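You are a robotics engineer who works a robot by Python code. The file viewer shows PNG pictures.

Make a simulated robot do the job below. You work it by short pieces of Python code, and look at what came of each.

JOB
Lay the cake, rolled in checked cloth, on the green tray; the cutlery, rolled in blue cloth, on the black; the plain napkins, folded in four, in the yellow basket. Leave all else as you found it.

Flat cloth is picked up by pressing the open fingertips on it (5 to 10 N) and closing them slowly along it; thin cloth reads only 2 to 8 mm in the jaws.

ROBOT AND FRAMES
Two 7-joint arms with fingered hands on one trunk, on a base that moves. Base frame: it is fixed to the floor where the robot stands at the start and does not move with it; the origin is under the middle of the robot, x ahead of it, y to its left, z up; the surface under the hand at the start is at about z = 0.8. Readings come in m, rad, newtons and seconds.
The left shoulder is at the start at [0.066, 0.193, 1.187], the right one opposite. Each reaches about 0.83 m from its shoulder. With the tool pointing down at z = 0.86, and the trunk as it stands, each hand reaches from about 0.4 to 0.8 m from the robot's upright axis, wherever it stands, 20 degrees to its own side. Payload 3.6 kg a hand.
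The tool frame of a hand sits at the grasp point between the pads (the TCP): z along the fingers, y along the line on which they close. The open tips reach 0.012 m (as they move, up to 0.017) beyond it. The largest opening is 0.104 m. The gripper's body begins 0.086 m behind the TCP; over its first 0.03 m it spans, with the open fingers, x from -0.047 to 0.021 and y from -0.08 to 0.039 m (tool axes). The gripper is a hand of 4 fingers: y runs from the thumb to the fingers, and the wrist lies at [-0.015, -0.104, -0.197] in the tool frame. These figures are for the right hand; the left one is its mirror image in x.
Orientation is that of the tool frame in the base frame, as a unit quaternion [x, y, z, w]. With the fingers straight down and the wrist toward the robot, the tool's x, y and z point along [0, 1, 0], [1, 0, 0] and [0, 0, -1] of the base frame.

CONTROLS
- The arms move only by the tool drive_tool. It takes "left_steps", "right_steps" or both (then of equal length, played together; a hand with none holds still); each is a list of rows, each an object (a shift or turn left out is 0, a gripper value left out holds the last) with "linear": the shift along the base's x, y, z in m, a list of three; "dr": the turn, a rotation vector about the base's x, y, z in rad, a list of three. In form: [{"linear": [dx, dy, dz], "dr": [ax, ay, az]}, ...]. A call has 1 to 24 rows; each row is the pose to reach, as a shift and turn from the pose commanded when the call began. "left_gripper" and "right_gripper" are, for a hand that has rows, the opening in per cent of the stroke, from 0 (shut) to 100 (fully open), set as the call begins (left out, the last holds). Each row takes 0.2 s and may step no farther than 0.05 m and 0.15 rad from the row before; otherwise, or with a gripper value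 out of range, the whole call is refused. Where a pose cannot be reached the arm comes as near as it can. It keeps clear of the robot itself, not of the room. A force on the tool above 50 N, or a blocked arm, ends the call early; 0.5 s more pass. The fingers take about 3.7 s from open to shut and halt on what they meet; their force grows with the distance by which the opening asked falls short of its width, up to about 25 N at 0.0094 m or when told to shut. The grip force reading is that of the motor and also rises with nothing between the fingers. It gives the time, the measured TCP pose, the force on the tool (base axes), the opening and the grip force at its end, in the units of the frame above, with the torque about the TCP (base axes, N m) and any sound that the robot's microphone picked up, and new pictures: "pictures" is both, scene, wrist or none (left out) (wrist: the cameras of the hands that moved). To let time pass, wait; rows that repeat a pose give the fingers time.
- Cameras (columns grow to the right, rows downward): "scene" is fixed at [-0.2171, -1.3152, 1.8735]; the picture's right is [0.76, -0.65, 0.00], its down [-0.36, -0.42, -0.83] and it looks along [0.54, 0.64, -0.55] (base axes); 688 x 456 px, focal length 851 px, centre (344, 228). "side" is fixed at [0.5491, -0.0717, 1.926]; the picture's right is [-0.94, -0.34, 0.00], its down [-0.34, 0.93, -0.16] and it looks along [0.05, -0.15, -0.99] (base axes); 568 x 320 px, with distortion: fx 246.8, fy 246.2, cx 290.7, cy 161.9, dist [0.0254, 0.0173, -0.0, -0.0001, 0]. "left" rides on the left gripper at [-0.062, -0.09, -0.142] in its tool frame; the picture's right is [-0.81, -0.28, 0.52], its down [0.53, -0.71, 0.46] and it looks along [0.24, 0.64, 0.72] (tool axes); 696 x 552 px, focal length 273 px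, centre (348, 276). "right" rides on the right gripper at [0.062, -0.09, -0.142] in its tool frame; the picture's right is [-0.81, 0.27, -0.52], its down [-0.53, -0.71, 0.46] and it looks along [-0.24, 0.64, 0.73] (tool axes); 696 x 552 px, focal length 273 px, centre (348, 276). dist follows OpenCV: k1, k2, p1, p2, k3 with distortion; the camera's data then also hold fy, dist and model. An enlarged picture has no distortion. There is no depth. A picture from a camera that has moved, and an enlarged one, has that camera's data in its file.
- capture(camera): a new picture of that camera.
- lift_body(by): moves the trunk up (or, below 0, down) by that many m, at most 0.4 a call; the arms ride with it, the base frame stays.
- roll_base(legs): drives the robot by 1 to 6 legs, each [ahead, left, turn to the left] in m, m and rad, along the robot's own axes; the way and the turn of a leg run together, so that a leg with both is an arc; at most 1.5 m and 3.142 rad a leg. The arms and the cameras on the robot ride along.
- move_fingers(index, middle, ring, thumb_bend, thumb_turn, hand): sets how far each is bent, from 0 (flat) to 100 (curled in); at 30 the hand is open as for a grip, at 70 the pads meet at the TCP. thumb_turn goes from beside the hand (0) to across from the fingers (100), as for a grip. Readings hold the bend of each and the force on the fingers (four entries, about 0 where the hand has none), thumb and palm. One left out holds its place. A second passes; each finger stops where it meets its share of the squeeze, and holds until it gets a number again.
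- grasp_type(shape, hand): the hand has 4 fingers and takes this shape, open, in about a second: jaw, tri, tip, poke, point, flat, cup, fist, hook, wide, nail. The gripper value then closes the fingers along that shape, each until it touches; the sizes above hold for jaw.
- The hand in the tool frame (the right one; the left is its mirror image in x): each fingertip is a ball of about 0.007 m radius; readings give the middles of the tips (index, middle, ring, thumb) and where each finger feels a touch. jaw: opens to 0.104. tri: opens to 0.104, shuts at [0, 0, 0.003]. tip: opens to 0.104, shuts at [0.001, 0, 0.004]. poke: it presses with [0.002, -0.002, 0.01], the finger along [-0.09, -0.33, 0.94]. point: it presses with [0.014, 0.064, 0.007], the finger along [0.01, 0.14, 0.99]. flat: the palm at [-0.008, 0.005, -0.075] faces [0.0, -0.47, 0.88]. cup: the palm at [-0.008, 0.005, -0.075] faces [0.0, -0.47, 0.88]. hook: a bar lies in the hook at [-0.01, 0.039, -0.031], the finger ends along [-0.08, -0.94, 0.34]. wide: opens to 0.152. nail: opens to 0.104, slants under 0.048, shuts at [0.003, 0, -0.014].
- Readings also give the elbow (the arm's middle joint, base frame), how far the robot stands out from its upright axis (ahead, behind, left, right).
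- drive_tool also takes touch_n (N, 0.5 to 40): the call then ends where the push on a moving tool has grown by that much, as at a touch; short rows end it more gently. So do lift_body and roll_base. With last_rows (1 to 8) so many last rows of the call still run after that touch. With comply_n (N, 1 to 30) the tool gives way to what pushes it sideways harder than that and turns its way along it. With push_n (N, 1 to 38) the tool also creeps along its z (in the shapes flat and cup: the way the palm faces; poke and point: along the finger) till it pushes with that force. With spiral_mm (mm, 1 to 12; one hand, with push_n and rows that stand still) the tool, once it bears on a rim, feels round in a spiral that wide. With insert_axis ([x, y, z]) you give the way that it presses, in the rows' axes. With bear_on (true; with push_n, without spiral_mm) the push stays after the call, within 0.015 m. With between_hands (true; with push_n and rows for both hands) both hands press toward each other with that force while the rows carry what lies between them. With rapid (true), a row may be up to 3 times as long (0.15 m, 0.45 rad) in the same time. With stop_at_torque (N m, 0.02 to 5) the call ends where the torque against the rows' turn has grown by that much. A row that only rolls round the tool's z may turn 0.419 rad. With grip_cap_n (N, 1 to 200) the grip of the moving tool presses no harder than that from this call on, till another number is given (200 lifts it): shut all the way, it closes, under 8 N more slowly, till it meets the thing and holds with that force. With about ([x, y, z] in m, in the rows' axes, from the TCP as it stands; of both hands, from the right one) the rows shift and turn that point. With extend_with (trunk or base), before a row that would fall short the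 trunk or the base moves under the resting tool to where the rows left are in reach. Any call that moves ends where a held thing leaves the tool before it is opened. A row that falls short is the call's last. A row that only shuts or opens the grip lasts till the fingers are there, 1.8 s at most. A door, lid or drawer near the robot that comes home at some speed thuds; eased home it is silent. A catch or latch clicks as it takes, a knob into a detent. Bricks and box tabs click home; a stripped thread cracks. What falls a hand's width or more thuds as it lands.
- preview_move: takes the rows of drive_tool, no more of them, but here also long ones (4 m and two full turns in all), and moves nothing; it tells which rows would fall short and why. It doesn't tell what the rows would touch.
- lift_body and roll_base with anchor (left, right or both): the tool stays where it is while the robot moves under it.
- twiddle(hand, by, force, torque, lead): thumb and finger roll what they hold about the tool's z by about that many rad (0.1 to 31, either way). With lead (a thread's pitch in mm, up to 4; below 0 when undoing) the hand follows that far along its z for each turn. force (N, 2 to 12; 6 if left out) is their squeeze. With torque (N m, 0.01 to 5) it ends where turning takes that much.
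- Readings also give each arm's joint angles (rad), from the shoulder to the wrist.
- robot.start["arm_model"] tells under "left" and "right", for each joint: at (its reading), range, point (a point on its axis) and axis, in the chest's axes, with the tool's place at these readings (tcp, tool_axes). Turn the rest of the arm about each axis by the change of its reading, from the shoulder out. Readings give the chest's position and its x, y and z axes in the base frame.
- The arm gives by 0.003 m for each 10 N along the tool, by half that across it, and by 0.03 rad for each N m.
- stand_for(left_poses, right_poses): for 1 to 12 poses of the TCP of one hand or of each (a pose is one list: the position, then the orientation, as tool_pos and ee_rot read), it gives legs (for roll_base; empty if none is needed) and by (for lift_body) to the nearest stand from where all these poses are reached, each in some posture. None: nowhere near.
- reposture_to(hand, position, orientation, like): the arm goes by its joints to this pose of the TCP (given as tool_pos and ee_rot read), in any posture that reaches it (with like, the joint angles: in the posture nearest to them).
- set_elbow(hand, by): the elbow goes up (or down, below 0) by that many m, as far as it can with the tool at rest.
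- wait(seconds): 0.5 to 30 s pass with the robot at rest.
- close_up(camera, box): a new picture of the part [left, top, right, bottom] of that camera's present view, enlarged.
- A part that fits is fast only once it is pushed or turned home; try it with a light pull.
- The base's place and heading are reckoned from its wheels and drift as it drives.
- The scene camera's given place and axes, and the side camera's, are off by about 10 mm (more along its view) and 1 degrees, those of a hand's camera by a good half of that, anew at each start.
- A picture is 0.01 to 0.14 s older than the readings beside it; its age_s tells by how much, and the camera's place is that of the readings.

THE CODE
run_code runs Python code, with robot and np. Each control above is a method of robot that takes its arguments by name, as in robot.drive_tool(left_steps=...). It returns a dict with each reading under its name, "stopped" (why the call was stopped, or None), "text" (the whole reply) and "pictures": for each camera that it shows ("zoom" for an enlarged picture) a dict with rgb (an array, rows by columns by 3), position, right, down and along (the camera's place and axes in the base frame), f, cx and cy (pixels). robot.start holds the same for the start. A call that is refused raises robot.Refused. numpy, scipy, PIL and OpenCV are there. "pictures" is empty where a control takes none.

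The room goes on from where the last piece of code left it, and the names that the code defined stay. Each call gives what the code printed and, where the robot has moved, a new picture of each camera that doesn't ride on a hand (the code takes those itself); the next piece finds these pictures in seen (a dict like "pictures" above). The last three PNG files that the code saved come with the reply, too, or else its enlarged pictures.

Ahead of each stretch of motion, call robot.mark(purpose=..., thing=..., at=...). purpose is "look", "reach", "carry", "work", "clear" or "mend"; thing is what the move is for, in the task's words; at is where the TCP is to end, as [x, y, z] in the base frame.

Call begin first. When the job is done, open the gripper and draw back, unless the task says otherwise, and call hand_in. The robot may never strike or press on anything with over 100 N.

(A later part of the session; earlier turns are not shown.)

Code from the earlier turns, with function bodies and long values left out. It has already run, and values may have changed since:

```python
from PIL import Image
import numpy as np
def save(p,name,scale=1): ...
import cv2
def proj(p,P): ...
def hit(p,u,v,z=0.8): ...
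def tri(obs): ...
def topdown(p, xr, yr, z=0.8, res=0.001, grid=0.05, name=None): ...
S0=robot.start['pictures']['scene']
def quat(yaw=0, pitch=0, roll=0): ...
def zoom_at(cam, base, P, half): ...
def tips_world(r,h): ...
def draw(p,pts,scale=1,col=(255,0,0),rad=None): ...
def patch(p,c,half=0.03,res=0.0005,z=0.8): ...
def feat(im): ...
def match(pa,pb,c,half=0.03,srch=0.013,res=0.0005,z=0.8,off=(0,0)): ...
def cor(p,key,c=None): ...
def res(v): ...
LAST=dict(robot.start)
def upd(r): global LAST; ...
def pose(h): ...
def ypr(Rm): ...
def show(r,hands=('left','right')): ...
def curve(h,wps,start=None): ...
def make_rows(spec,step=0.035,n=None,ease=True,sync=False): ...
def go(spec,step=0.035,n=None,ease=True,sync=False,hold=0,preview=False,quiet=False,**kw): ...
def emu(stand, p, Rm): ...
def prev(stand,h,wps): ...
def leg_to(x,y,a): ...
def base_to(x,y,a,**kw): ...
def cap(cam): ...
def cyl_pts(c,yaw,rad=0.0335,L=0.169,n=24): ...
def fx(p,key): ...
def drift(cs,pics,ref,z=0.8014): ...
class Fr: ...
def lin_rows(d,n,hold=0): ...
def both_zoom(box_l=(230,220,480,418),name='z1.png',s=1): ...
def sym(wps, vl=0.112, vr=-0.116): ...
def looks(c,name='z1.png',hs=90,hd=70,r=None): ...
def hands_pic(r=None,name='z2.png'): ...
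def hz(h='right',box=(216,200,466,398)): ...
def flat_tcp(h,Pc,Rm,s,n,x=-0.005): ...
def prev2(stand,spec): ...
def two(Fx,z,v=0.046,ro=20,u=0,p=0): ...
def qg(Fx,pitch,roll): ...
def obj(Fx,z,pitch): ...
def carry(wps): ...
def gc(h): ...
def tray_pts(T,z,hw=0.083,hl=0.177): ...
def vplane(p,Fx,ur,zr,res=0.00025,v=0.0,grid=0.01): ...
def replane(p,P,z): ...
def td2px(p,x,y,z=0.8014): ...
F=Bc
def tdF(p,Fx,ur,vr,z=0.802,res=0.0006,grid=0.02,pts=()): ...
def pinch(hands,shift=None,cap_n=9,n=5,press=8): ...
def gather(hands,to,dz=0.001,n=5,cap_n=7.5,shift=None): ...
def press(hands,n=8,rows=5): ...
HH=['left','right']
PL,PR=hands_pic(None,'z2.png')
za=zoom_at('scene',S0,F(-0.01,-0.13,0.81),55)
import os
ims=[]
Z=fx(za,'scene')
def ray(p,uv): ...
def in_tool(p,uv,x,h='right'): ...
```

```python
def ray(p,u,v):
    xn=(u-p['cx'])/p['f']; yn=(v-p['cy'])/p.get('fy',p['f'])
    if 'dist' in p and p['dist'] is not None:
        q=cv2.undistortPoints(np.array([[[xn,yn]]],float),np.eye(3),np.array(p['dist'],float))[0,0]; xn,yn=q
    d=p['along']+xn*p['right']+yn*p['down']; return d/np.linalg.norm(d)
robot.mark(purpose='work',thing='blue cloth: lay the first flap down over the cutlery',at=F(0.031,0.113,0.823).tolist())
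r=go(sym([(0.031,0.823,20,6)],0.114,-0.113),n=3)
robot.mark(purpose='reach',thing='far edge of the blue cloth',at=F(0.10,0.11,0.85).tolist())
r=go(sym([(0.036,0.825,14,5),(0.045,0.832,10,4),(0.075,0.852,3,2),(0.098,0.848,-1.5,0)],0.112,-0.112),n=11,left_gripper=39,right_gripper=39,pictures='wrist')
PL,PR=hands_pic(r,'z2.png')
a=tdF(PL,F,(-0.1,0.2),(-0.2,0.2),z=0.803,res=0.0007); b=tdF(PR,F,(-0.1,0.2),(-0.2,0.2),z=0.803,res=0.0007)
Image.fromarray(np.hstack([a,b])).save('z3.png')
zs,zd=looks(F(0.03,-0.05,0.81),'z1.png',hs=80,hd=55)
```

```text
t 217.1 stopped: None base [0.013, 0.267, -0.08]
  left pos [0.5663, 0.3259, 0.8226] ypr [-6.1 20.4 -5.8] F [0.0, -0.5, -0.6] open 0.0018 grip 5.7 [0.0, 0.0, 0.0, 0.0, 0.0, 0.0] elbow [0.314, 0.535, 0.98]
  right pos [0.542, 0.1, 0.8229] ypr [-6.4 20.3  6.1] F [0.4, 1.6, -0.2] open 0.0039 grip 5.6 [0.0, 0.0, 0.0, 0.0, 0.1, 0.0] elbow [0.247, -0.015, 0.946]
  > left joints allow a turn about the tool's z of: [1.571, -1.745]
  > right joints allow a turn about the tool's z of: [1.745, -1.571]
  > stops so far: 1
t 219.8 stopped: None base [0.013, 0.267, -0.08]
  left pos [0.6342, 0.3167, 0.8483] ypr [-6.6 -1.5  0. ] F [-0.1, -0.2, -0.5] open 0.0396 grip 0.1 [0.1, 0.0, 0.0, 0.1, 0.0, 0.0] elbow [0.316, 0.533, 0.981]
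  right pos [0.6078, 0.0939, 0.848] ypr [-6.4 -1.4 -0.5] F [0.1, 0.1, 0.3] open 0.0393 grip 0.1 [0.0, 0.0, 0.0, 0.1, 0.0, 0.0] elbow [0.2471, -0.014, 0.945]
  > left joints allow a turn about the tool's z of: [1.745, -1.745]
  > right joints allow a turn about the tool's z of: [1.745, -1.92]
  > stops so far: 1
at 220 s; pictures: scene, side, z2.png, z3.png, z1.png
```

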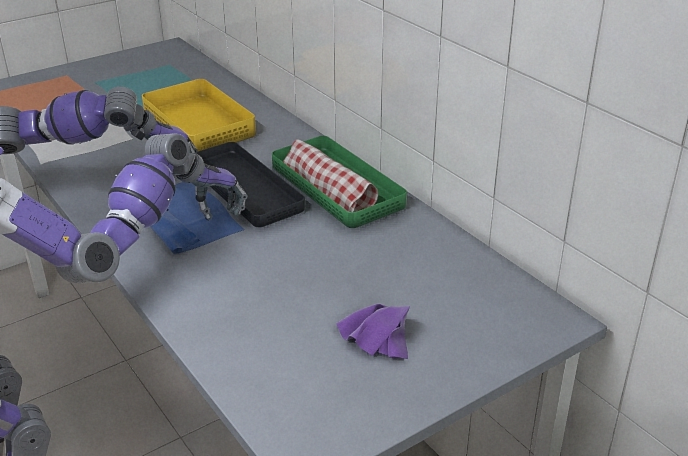

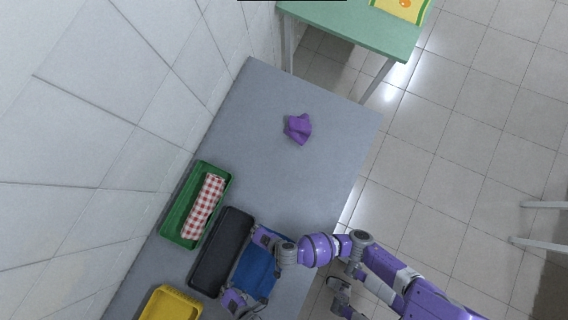

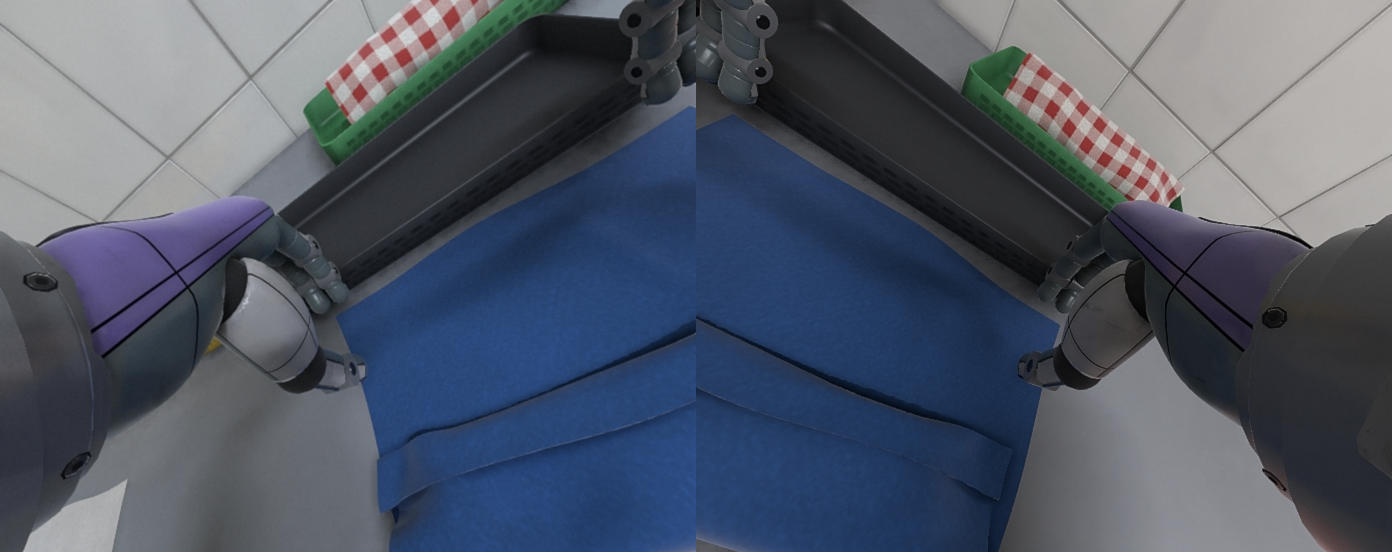

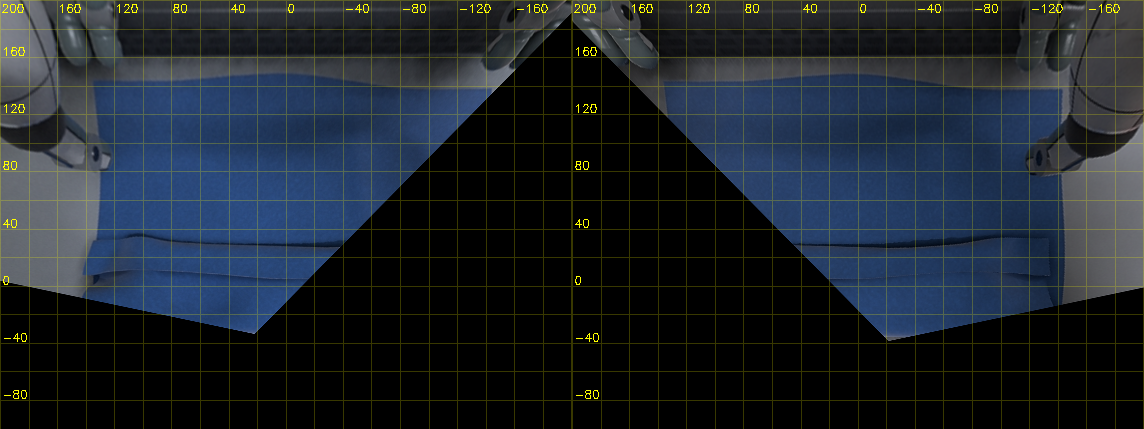

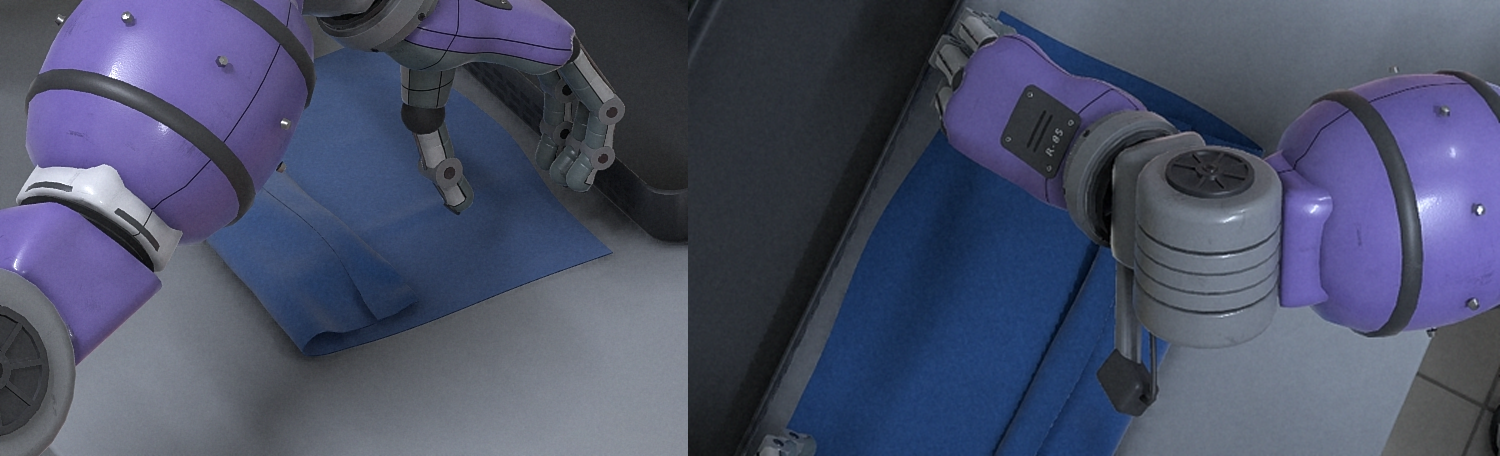

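```python
robot.mark(purpose='reach',thing='far edge of the blue cloth',at=F(0.106,0.107,0.812).tolist())
r=go({'left':[(F(0.106,0.107,0.8155),F.q(0,-1.5,0))],'right':[(F(0.1015,-0.106,0.8155),F.q(0,-1.5,0))]},n=4)
r=press(HH)
print(F.inv(r['left_tool_pos']),F.inv(r['right_tool_pos']),r['left_wrist_force'],r['right_wrist_force'],r['left_finger forces'],r['right_finger forces'])
a,b=both_zoom((250,230,450,389),'z1.png')
```

```text
t 220.8 stopped: None base [0.0129, 0.267, -0.08]
  left pos [0.6405, 0.3103, 0.8149] ypr [-6.6 -1.5  0. ] F [0.0, -0.1, -0.3] open 0.0393 grip 0.1 [0.1, 0.1, 0.0, 0.0, 0.1, 0.1] elbow [0.312, 0.522, 0.973]
  right pos [0.6129, 0.099, 0.8157] ypr [-6.4 -1.7 -0.1] F [0.1, -0.1, 0.3] open 0.0393 grip 0.1 [0.0, 0.0, 0.1, 0.0, 0.0, 0.1] elbow [0.241, -0.008, 0.939]
  > left joints allow a turn about the tool's z of: [1.571, -1.571]
  > right joints allow a turn about the tool's z of: [1.745, -1.745]
  > stops so far: 1
pressed [(0.8128, 8.8), (0.8127, 7.6)]
[0.10607975 0.10658887 0.8128    ] [ 0.10182898 -0.10580864  0.8127    ] [-1.1, -0.1, 8.8] [-0.3, -0.4, 7.6] [0.0, 0.1, 0.1, 0.0, 1.9, 0.1] [0.1, 0.1, 0.0, 0.1, 2.1, 0.0]
at 222 s; pictures: scene, side, z1.png
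```

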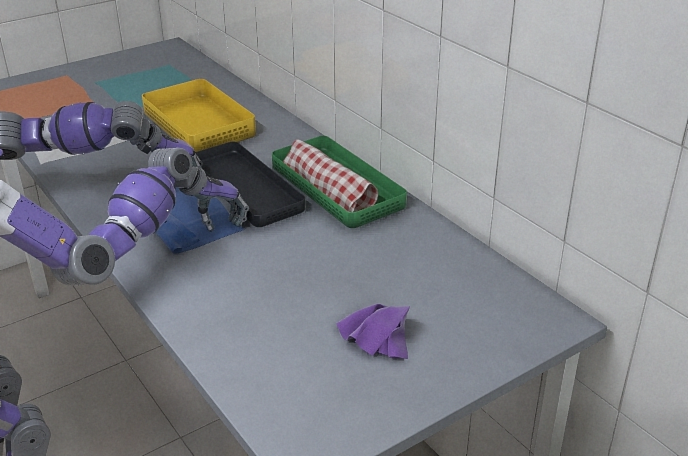

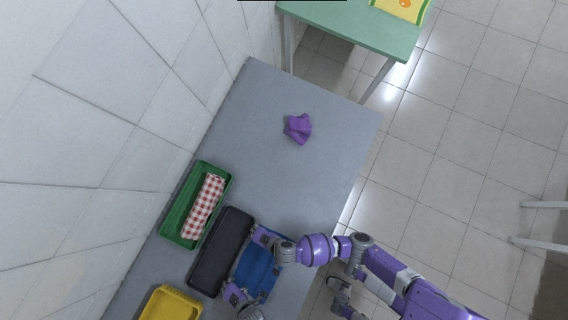

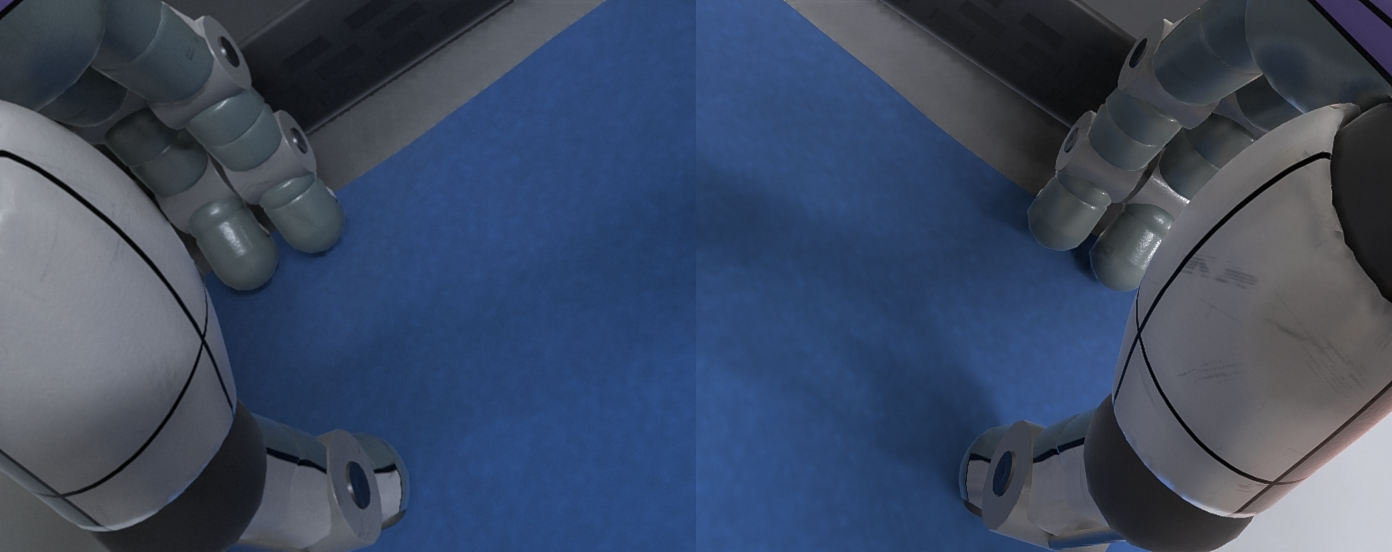

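```python
robot.mark(purpose='work',thing='pinch up the far edge of the blue cloth',at=F(0.106,0.107,0.812).tolist())
r=gather(HH,8,dz=0.0012,n=6)
a,b=both_zoom((250,230,450,389),'z1.png')
```

```text
gather 8 [(0.0066, 0.9, 0.8112, [0.6, -0.2, 6.0]), (0.0066, 1.1, 0.8109, [0.4, -0.1, 6.6])] 224.5 None
at 225 s; pictures: scene, side, z1.png
```

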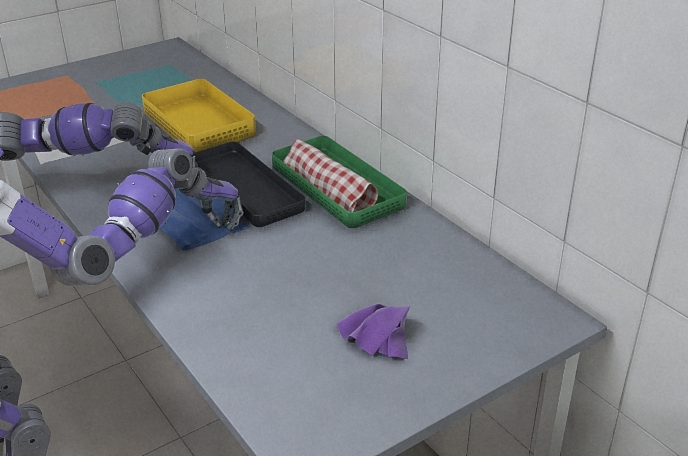

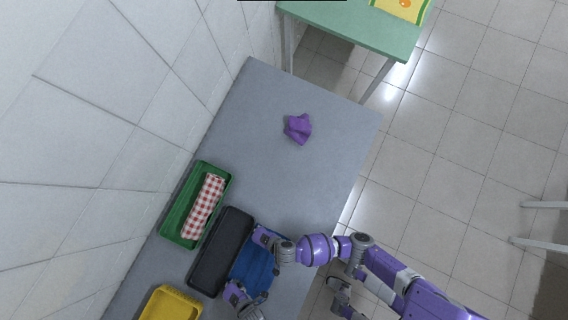

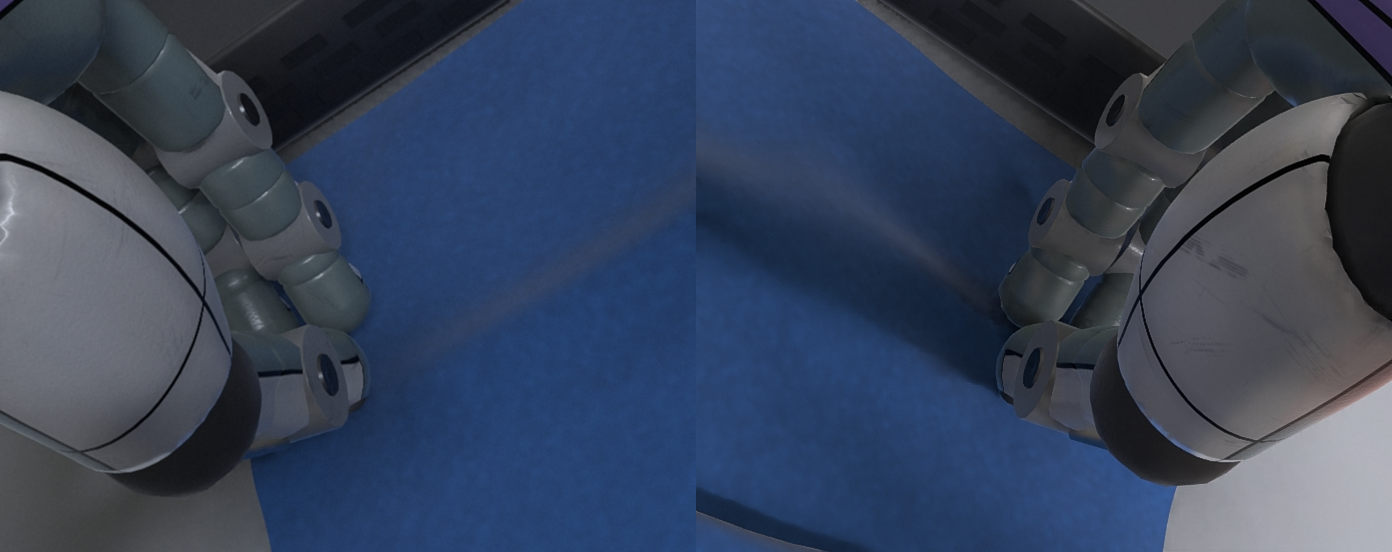

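```python
PL,PR=hands_pic(None,'z2.png')
a=tdF(PL,F,(-0.1,0.2),(-0.2,0.2),z=0.803,res=0.0007); b=tdF(PR,F,(-0.1,0.2),(-0.2,0.2),z=0.803,res=0.0007)
Image.fromarray(np.hstack([a,b])).save('z3.png')
zs,zd=looks(F(0.08,-0.1,0.81),'z1.png',hs=60,hd=55)
print({k:v for k,v in LAST.items() if 'tip' in k or 'bend' in k or 'finger f' in k})
for h in HH: print([F.inv(t).round(4) for t in tips_world(h)])
```

```text
{'left_bend': [71.0, 70.0, 71.0, 67.0, 100.0], 'left_finger forces': [0.1, 0.0, 0.0, 0.1, 2.1, 0.0], 'left_fingertips': [[-0.0058, 0.006, 0.0029], [0.0107, 0.0071, 0.0028], [0.0277, 0.0035, 0.0003], [-0.0002, -0.0091, 0.0019]], 'right_bend': [71.0, 70.0, 71.0, 67.0, 100.0], 'right_finger forces': [0.0, 0.0, 0.0, 0.0, 1.2, 0.1], 'right_fingertips': [[0.0056, 0.0073, 0.0031], [-0.0106, 0.0083, 0.0026], [-0.0289, 0.0041, 0.0004], [0.0008, -0.0068, 0.0006]]}
Traceback (most recent call last):
  File "code93", line 6, in <module>
    for h in HH: print([F.inv(t).round(4) for t in tips_world(h)])
                                                   ~~~~~~~~~~^^^
TypeError: tips_world() missing 1 required positional argument: 'h'
at 225 s; pictures: z2.png, z3.png, z1.png
```

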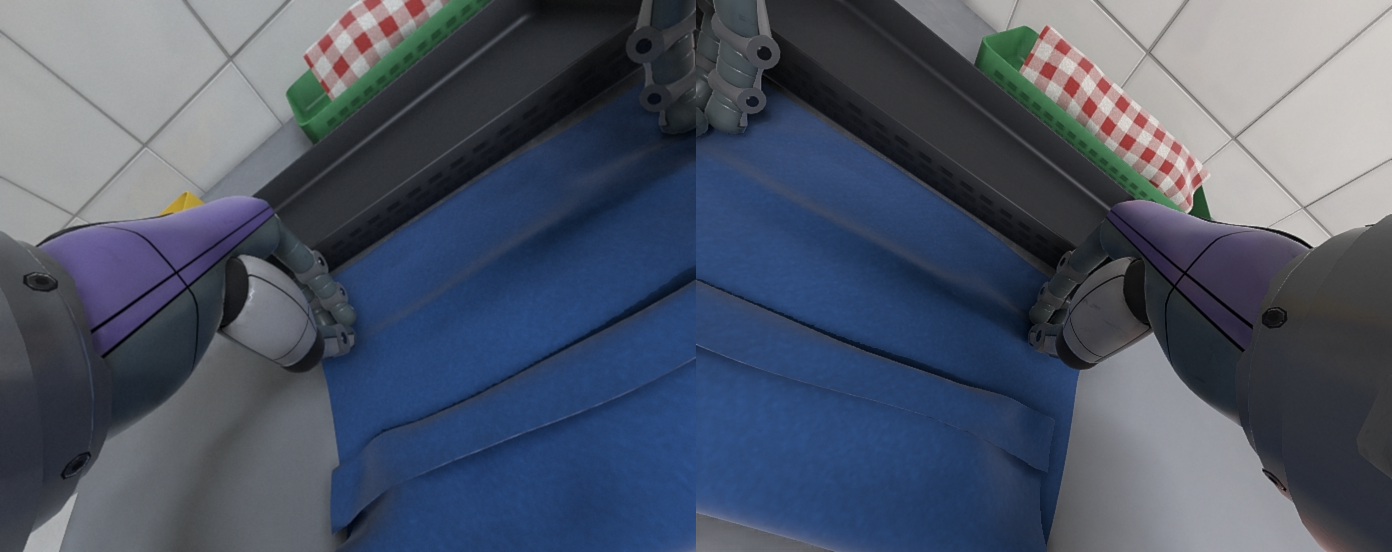

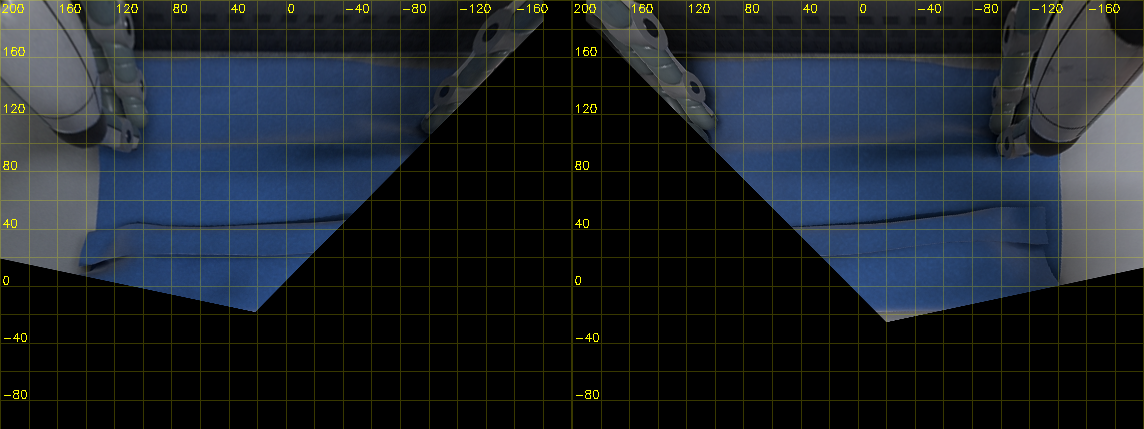

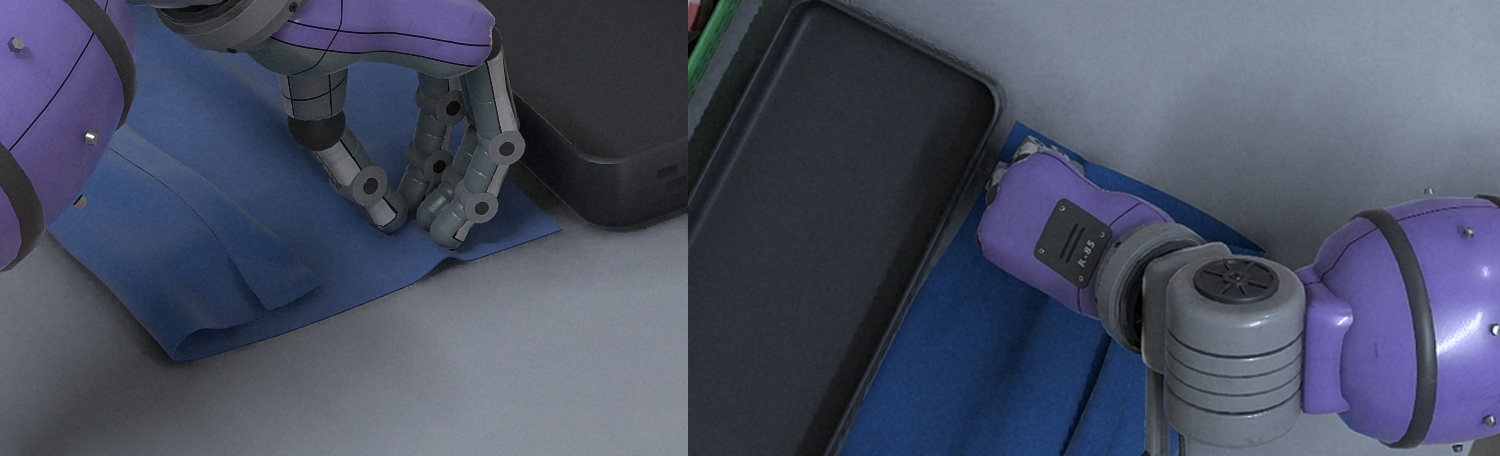

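```python
print([k for k in LAST if 'torque' in k],[LAST[k] for k in LAST if 'torque' in k])
robot.mark(purpose='mend',thing='draw the blue cloth back for a new pinch',at=F(0.102,0.107,0.812).tolist())
d=F.R.apply([-0.003,0,0])+np.array([0,0,0.0008])
r=upd(robot.drive_tool(left_steps=lin_rows(d,6,1),right_steps=lin_rows(d,6,1),left_gripper=42,right_gripper=42,pictures='wrist'))
show(r); print([r[k] for k in r if 'torque' in k]); print({k:v for k,v in LAST.items() if 'tip' in k})
PL,PR=hands_pic(r,'z2.png')
a=tdF(PL,F,(-0.1,0.2),(-0.2,0.2),z=0.803,res=0.0007,pts=tips_world(r,'left')); b=tdF(PR,F,(-0.1,0.2),(-0.2,0.2),z=0.803,res=0.0007,pts=tips_world(r,'right'))
Image.fromarray(np.hstack([a,b])).save('z3.png')
zs,zd=looks(F(0.08,-0.1,0.81),'z1.png',hs=60,hd=55)
```

```text
['left_ft_torque', 'right_ft_torque'] [[-0.03, -0.02, 0.01], [0.0, 0.0, 0.01]]
t 228.1 stopped: None base [0.013, 0.267, -0.08]
  left pos [0.639, 0.3102, 0.8131] ypr [-6.2 -1.6 -0.1] F [2.3, -0.3, 9.1] open 0.0417 grip 0.1 [0.0, 0.0, 0.1, 0.0, 7.8, 0.0] elbow [0.311, 0.521, 0.972]
  right pos [0.6112, 0.0996, 0.8129] ypr [-6.3 -1.6  0.4] F [2.2, 0.0, 8.2] open 0.045 grip 0.1 [0.0, 0.0, 0.0, 0.0, 2.3, 0.0] elbow [0.239, -0.007, 0.938]
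  > left joints allow a turn about the tool's z of: [1.571, -1.571]
  > right joints allow a turn about the tool's z of: [1.745, -1.745]
  > stops so far: 1
[[0.0, 0.26, 0.01], [0.04, 0.28, -0.01]]
{'left_fingertips': [[-0.0058, 0.0283, 0.0039], [0.0108, 0.0284, 0.0043], [0.0287, 0.0298, -0.0005], [0.0, -0.029, 0.0027]], 'right_fingertips': [[0.0066, 0.0292, 0.0042], [-0.0108, 0.029, 0.004], [-0.0275, 0.0291, 0.0001], [-0.0004, -0.0313, 0.0031]]}
at 229 s; pictures: scene, side, z2.png, z3.png, z1.png
```

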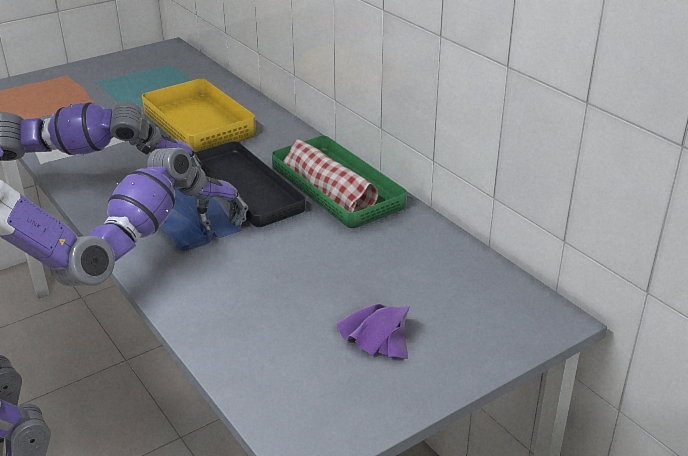

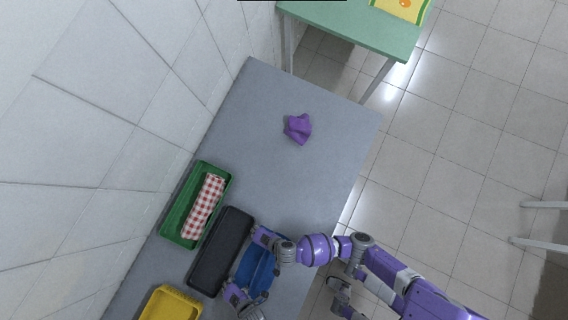

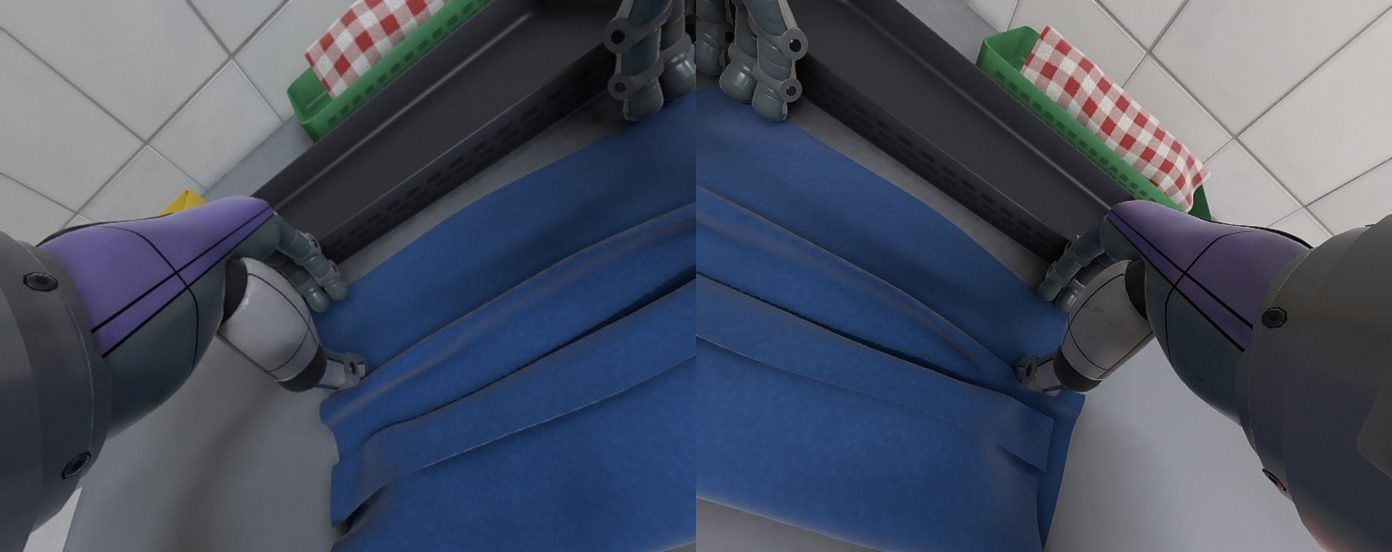

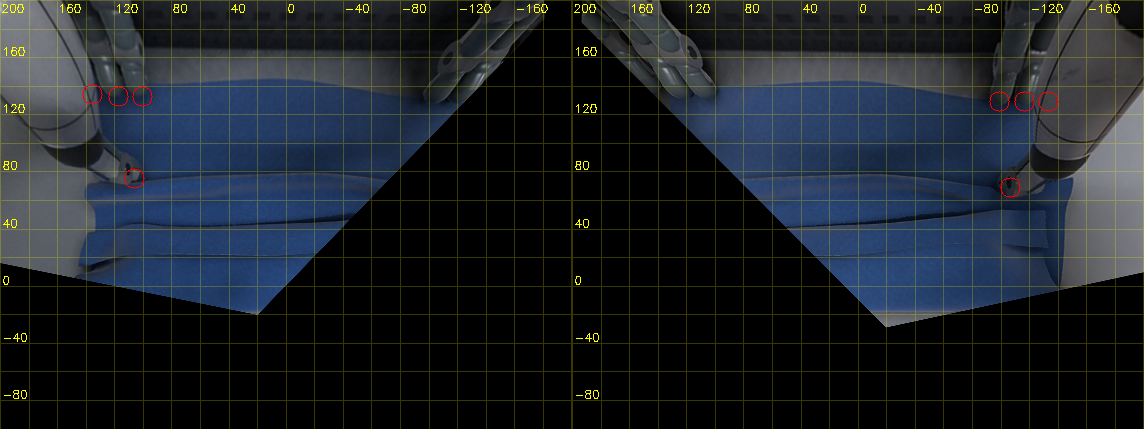

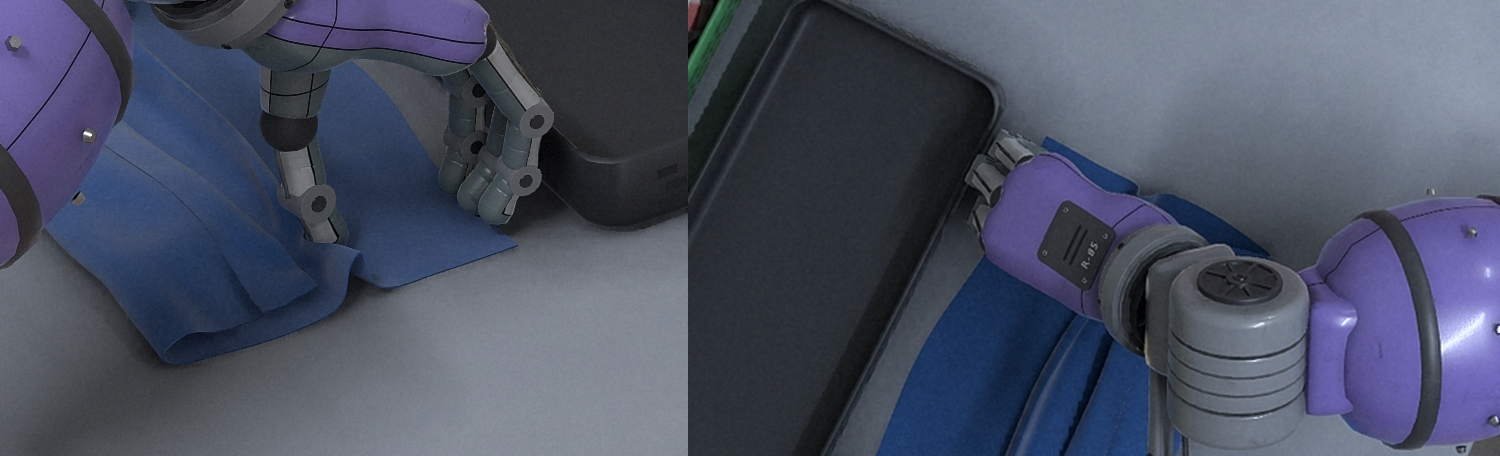

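```python
robot.mark(purpose='mend',thing='far edge of the blue cloth: set thumb and fingers down evenly',at=F(0.10,0.107,0.812).tolist())
r=go({'left':[(F(0.104,0.107,0.8185),F.q(0,0,0)),(F(0.1005,0.107,0.8175),F.q(0,1.5,0))],'right':[(F(0.099,-0.106,0.8185),F.q(0,0,0)),(F(0.091,-0.104,0.8175),F.q(0,1.5,0))]},n=4,left_gripper=38,right_gripper=37)
def share(r,hands):
    for h in hands:
        P,Q=pose(h); f=np.array(r[h+'_wrist_force']); t=np.array(r[h+'_ft_torque'])
        ft=Q.inv().apply(f); tt=Q.inv().apply(t)
        # centre of pressure along tool y (+ = fingers), contact plane at tool z=0.011
        y=(tt[0]+0.011*ft[1])/ft[2] if abs(ft[2])>1 else np.nan
        x=-(tt[1]-0.011*ft[0])/ft[2] if abs(ft[2])>1 else np.nan
        print(h,'F',f,'tau',t,'centre of pressure y,x (mm)',round(y*1000,1),round(x*1000,1),'open',r[h+'_opening'],'z',r[h+'_tool_pos'][2],'ypr',ypr(Q))
r=press(HH,rows=6); share(r,HH)
PL,PR=hands_pic(None,'z2.png')
a=tdF(PL,F,(-0.1,0.2),(-0.2,0.2),z=0.803,res=0.0007,pts=tips_world(r,'left')); b=tdF(PR,F,(-0.1,0.2),(-0.2,0.2),z=0.803,res=0.0007,pts=tips_world(r,'right'))
Image.fromarray(np.hstack([a,b])).save('z3.png')
a,b=both_zoom((250,250,450,409),'z1.png')
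```

```text
t 229.8 stopped: stopped in row 4 (left hand): the held thing left the tool; the commanded pose is now the measured one base [0.0129, 0.267, -0.08]
  left pos [0.6345, 0.3122, 0.8132] ypr [-6.6  1.4  0.2] F [-0.1, -0.4, 0.4] open 0.0357 grip 0.0 [0.1, 0.1, 0.0, 0.0, 0.0, 0.0] elbow [0.315, 0.52, 0.975]
  right pos [0.6023, 0.1022, 0.8131] ypr [-6.3  1.3 -0.2] F [0.3, 0.1, 0.5] open 0.036 grip 0.0 [0.0, 0.0, 0.0, 0.1, 0.1, 0.1] elbow [0.242, -0.005, 0.939]
  > left joints allow a turn about the tool's z of: [1.571, -1.571]
  > right joints allow a turn about the tool's z of: [1.571, -1.745]
  > stops so far: 1
  > stopped in row 4 (left hand): the held thing left the tool; the commanded pose is now the measured one
pressed [(0.8123, 8.9), (0.8122, 8.4)]
left F [-0.7 -0.6  8.9] tau [ 0.01 -0.24  0.  ] centre of pressure y,x (mm) 27.6 5.1 open 0.0387 z 0.8123 ypr [-6.6  0.7  0. ]
right F [-0.8 -0.5  8.4] tau [-0.03 -0.18  0.02] centre of pressure y,x (mm) 22.8 -0.4 open 0.0381 z 0.8122 ypr [-6.3  0.6 -0.1]
at 232 s; pictures: scene, side, z2.png, z3.png, z1.png
```

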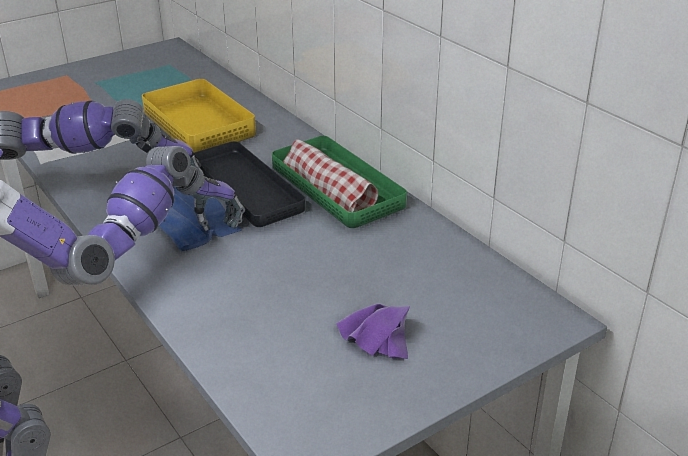

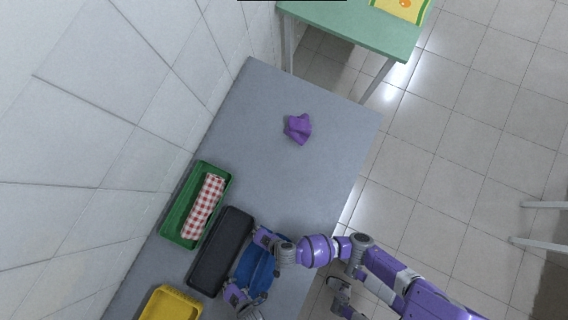

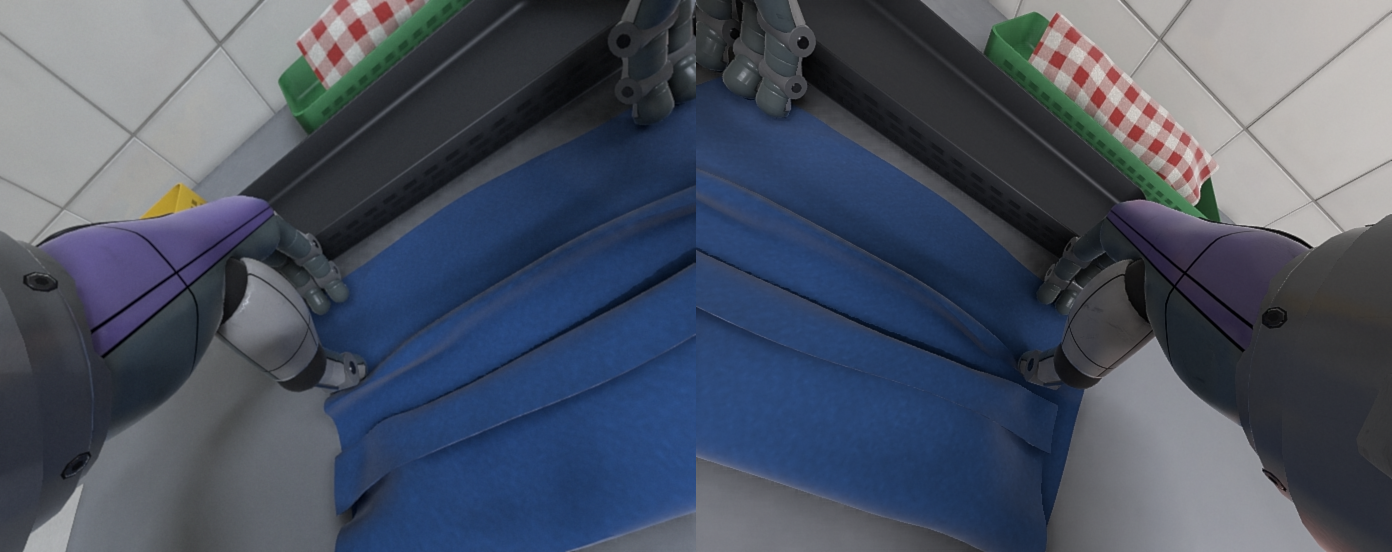

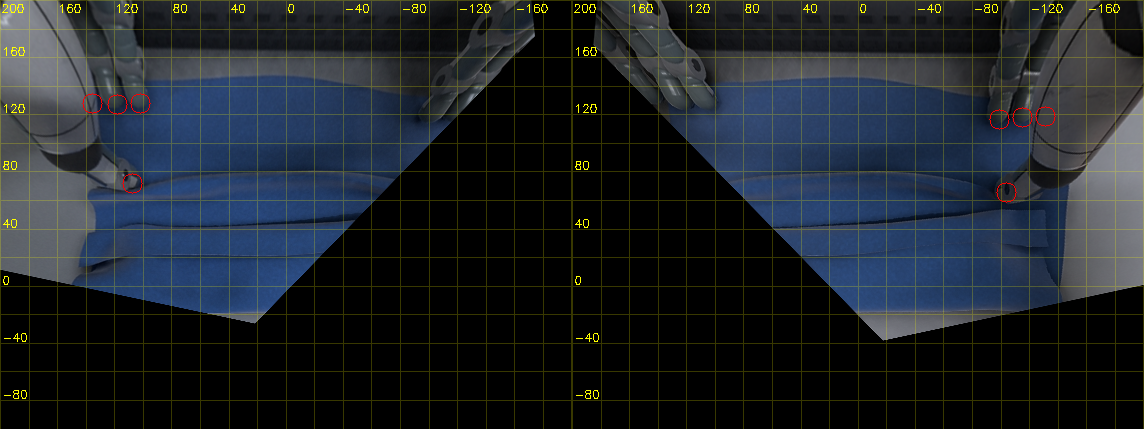

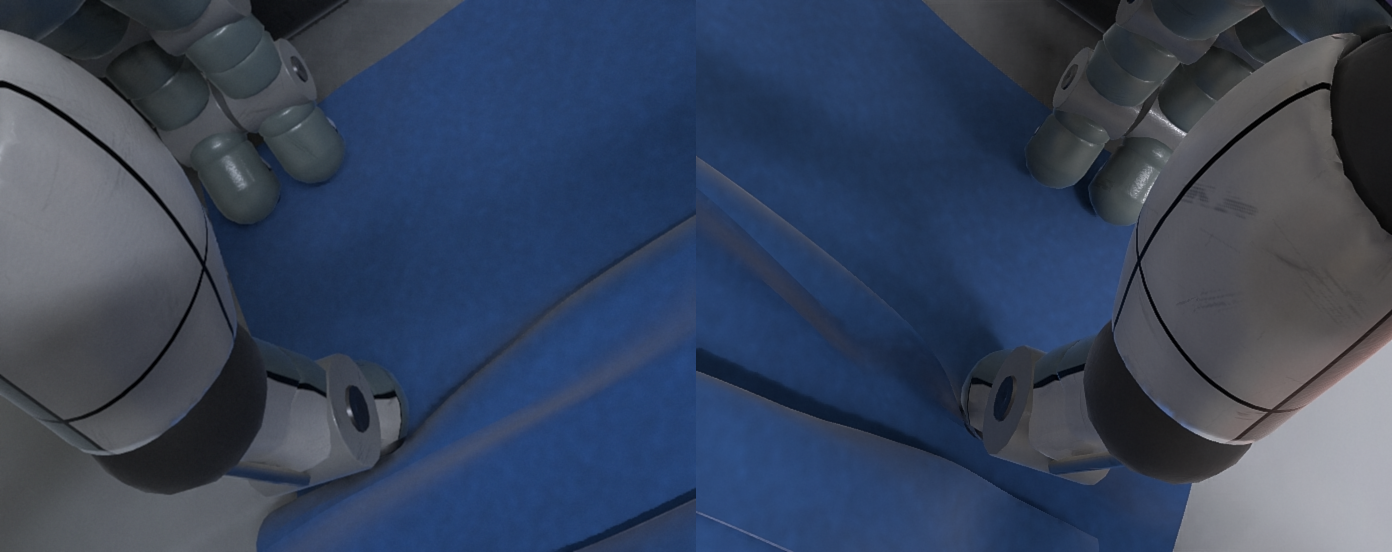

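```python
robot.mark(purpose='work',thing='pinch up the far edge of the blue cloth',at=F(0.10,0.107,0.812).tolist())
ay=F.R.apply([0,1,0])
def tilt(hd,rows=3):
    kw={h+'_steps':[{'linear':[0,0,0],'dr':[float(x) for x in ay*np.radians(a)]}]*rows for h,a in hd.items()}
    r=upd(robot.drive_tool(**kw)); share(r,list(hd)); return r
r=tilt({'left':-1.2,'right':-1.0},2)
```

```text
left F [-0.7  0.7  6.9] tau [-0.02 -0.2   0.  ] centre of pressure y,x (mm) 30.3 -0.4 open 0.0399 z 0.8122 ypr [-6.8 -0.4 -0.1]
right F [-0.7 -0.2  9.7] tau [-0.02 -0.06 -0.02] centre of pressure y,x (mm) 7.1 -1.0 open 0.039 z 0.8121 ypr [-6.3 -0.  -0.2]
at 232 s; pictures: scene, side
```

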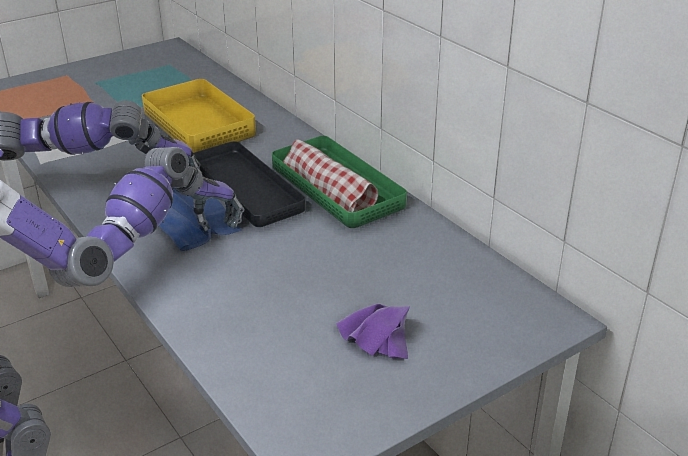

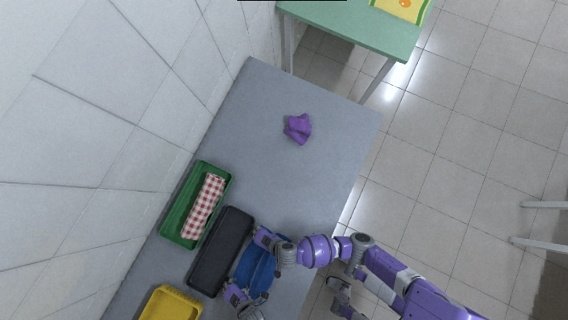

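```python
r=tilt({'left':-0.7},2)
def cop(r,h):
    P,Q=pose(h); ft=Q.inv().apply(r[h+'_wrist_force']); tt=Q.inv().apply(r[h+'_ft_torque']); return (tt[0]+0.011*ft[1])/ft[2]
if abs(cop(r,'left'))<0.019:
    r=gather(HH,8,dz=0.0012,n=6); share(r,HH)
    a,b=both_zoom((250,230,450,389),'z1.png')
```

```text
left F [-0.3 -0.3  8.1] tau [0.04 0.19 0.02] centre of pressure y,x (mm) -23.6 2.6 open 0.0402 z 0.8123 ypr [-6.8 -0.5 -0.1]
at 233 s; pictures: scene, side
```

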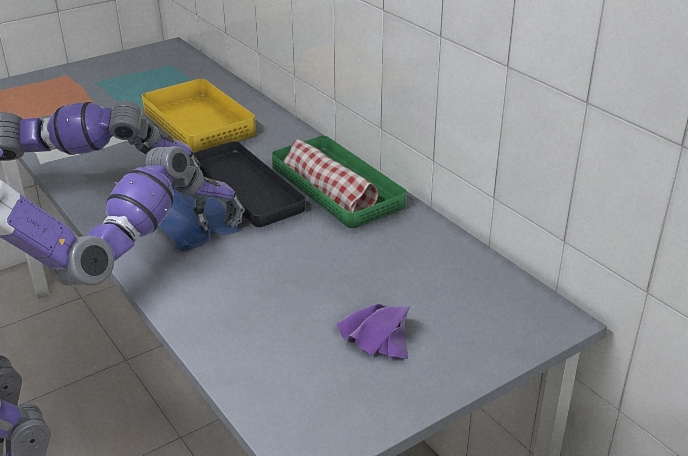

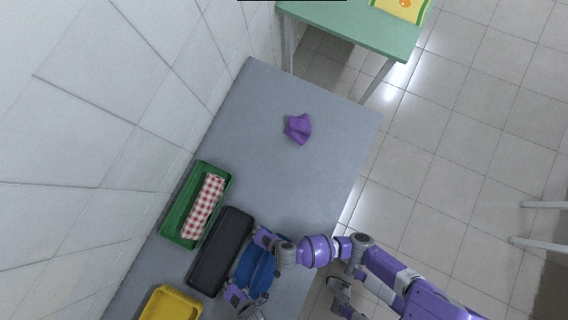

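```python
def gather2(hd,to,dz=0.0012,n=6,cap_n=7.5,axes=None):
    kw={}
    for h,a in hd.items():
        ax_=pose(h)[1].apply([1,0,0])
        kw[h+'_steps']=[{'linear':[0,0,-dz*min(1,(i+1)/n)],'dr':[float(x) for x in ax_*np.radians(a)]} for i in range(n+1)]; kw[h+'_gripper']=to
    r=upd(robot.drive_tool(**kw,grip_cap_n=cap_n)); share(r,list(hd)); print([r[h+'_finger_force'] for h in hd],r['stopped']); return r
print(pose('left')[1].apply([1,0,0]))
r=gather2({'left':0.3,'right':0.0},8)
a,b=both_zoom((250,230,450,389),'z1.png')
```

```text
[ 0.1185702   0.99294296 -0.00231903]
left F [ 0.1 -0.5  8.8] tau [-0.03 -0.02  0.  ] centre of pressure y,x (mm) 2.3 -2.5 open 0.0057 z 0.8114 ypr [-6.8 -0.7 -0.2]
right F [-0.2 -0.1  8.4] tau [ 0.    0.02 -0.01] centre of pressure y,x (mm) -2.1 -0.1 open 0.0093 z 0.8105 ypr [-6.3 -0.1 -0.1]
[1.1, 5.0] None
at 235 s; pictures: scene, side, z1.png
```

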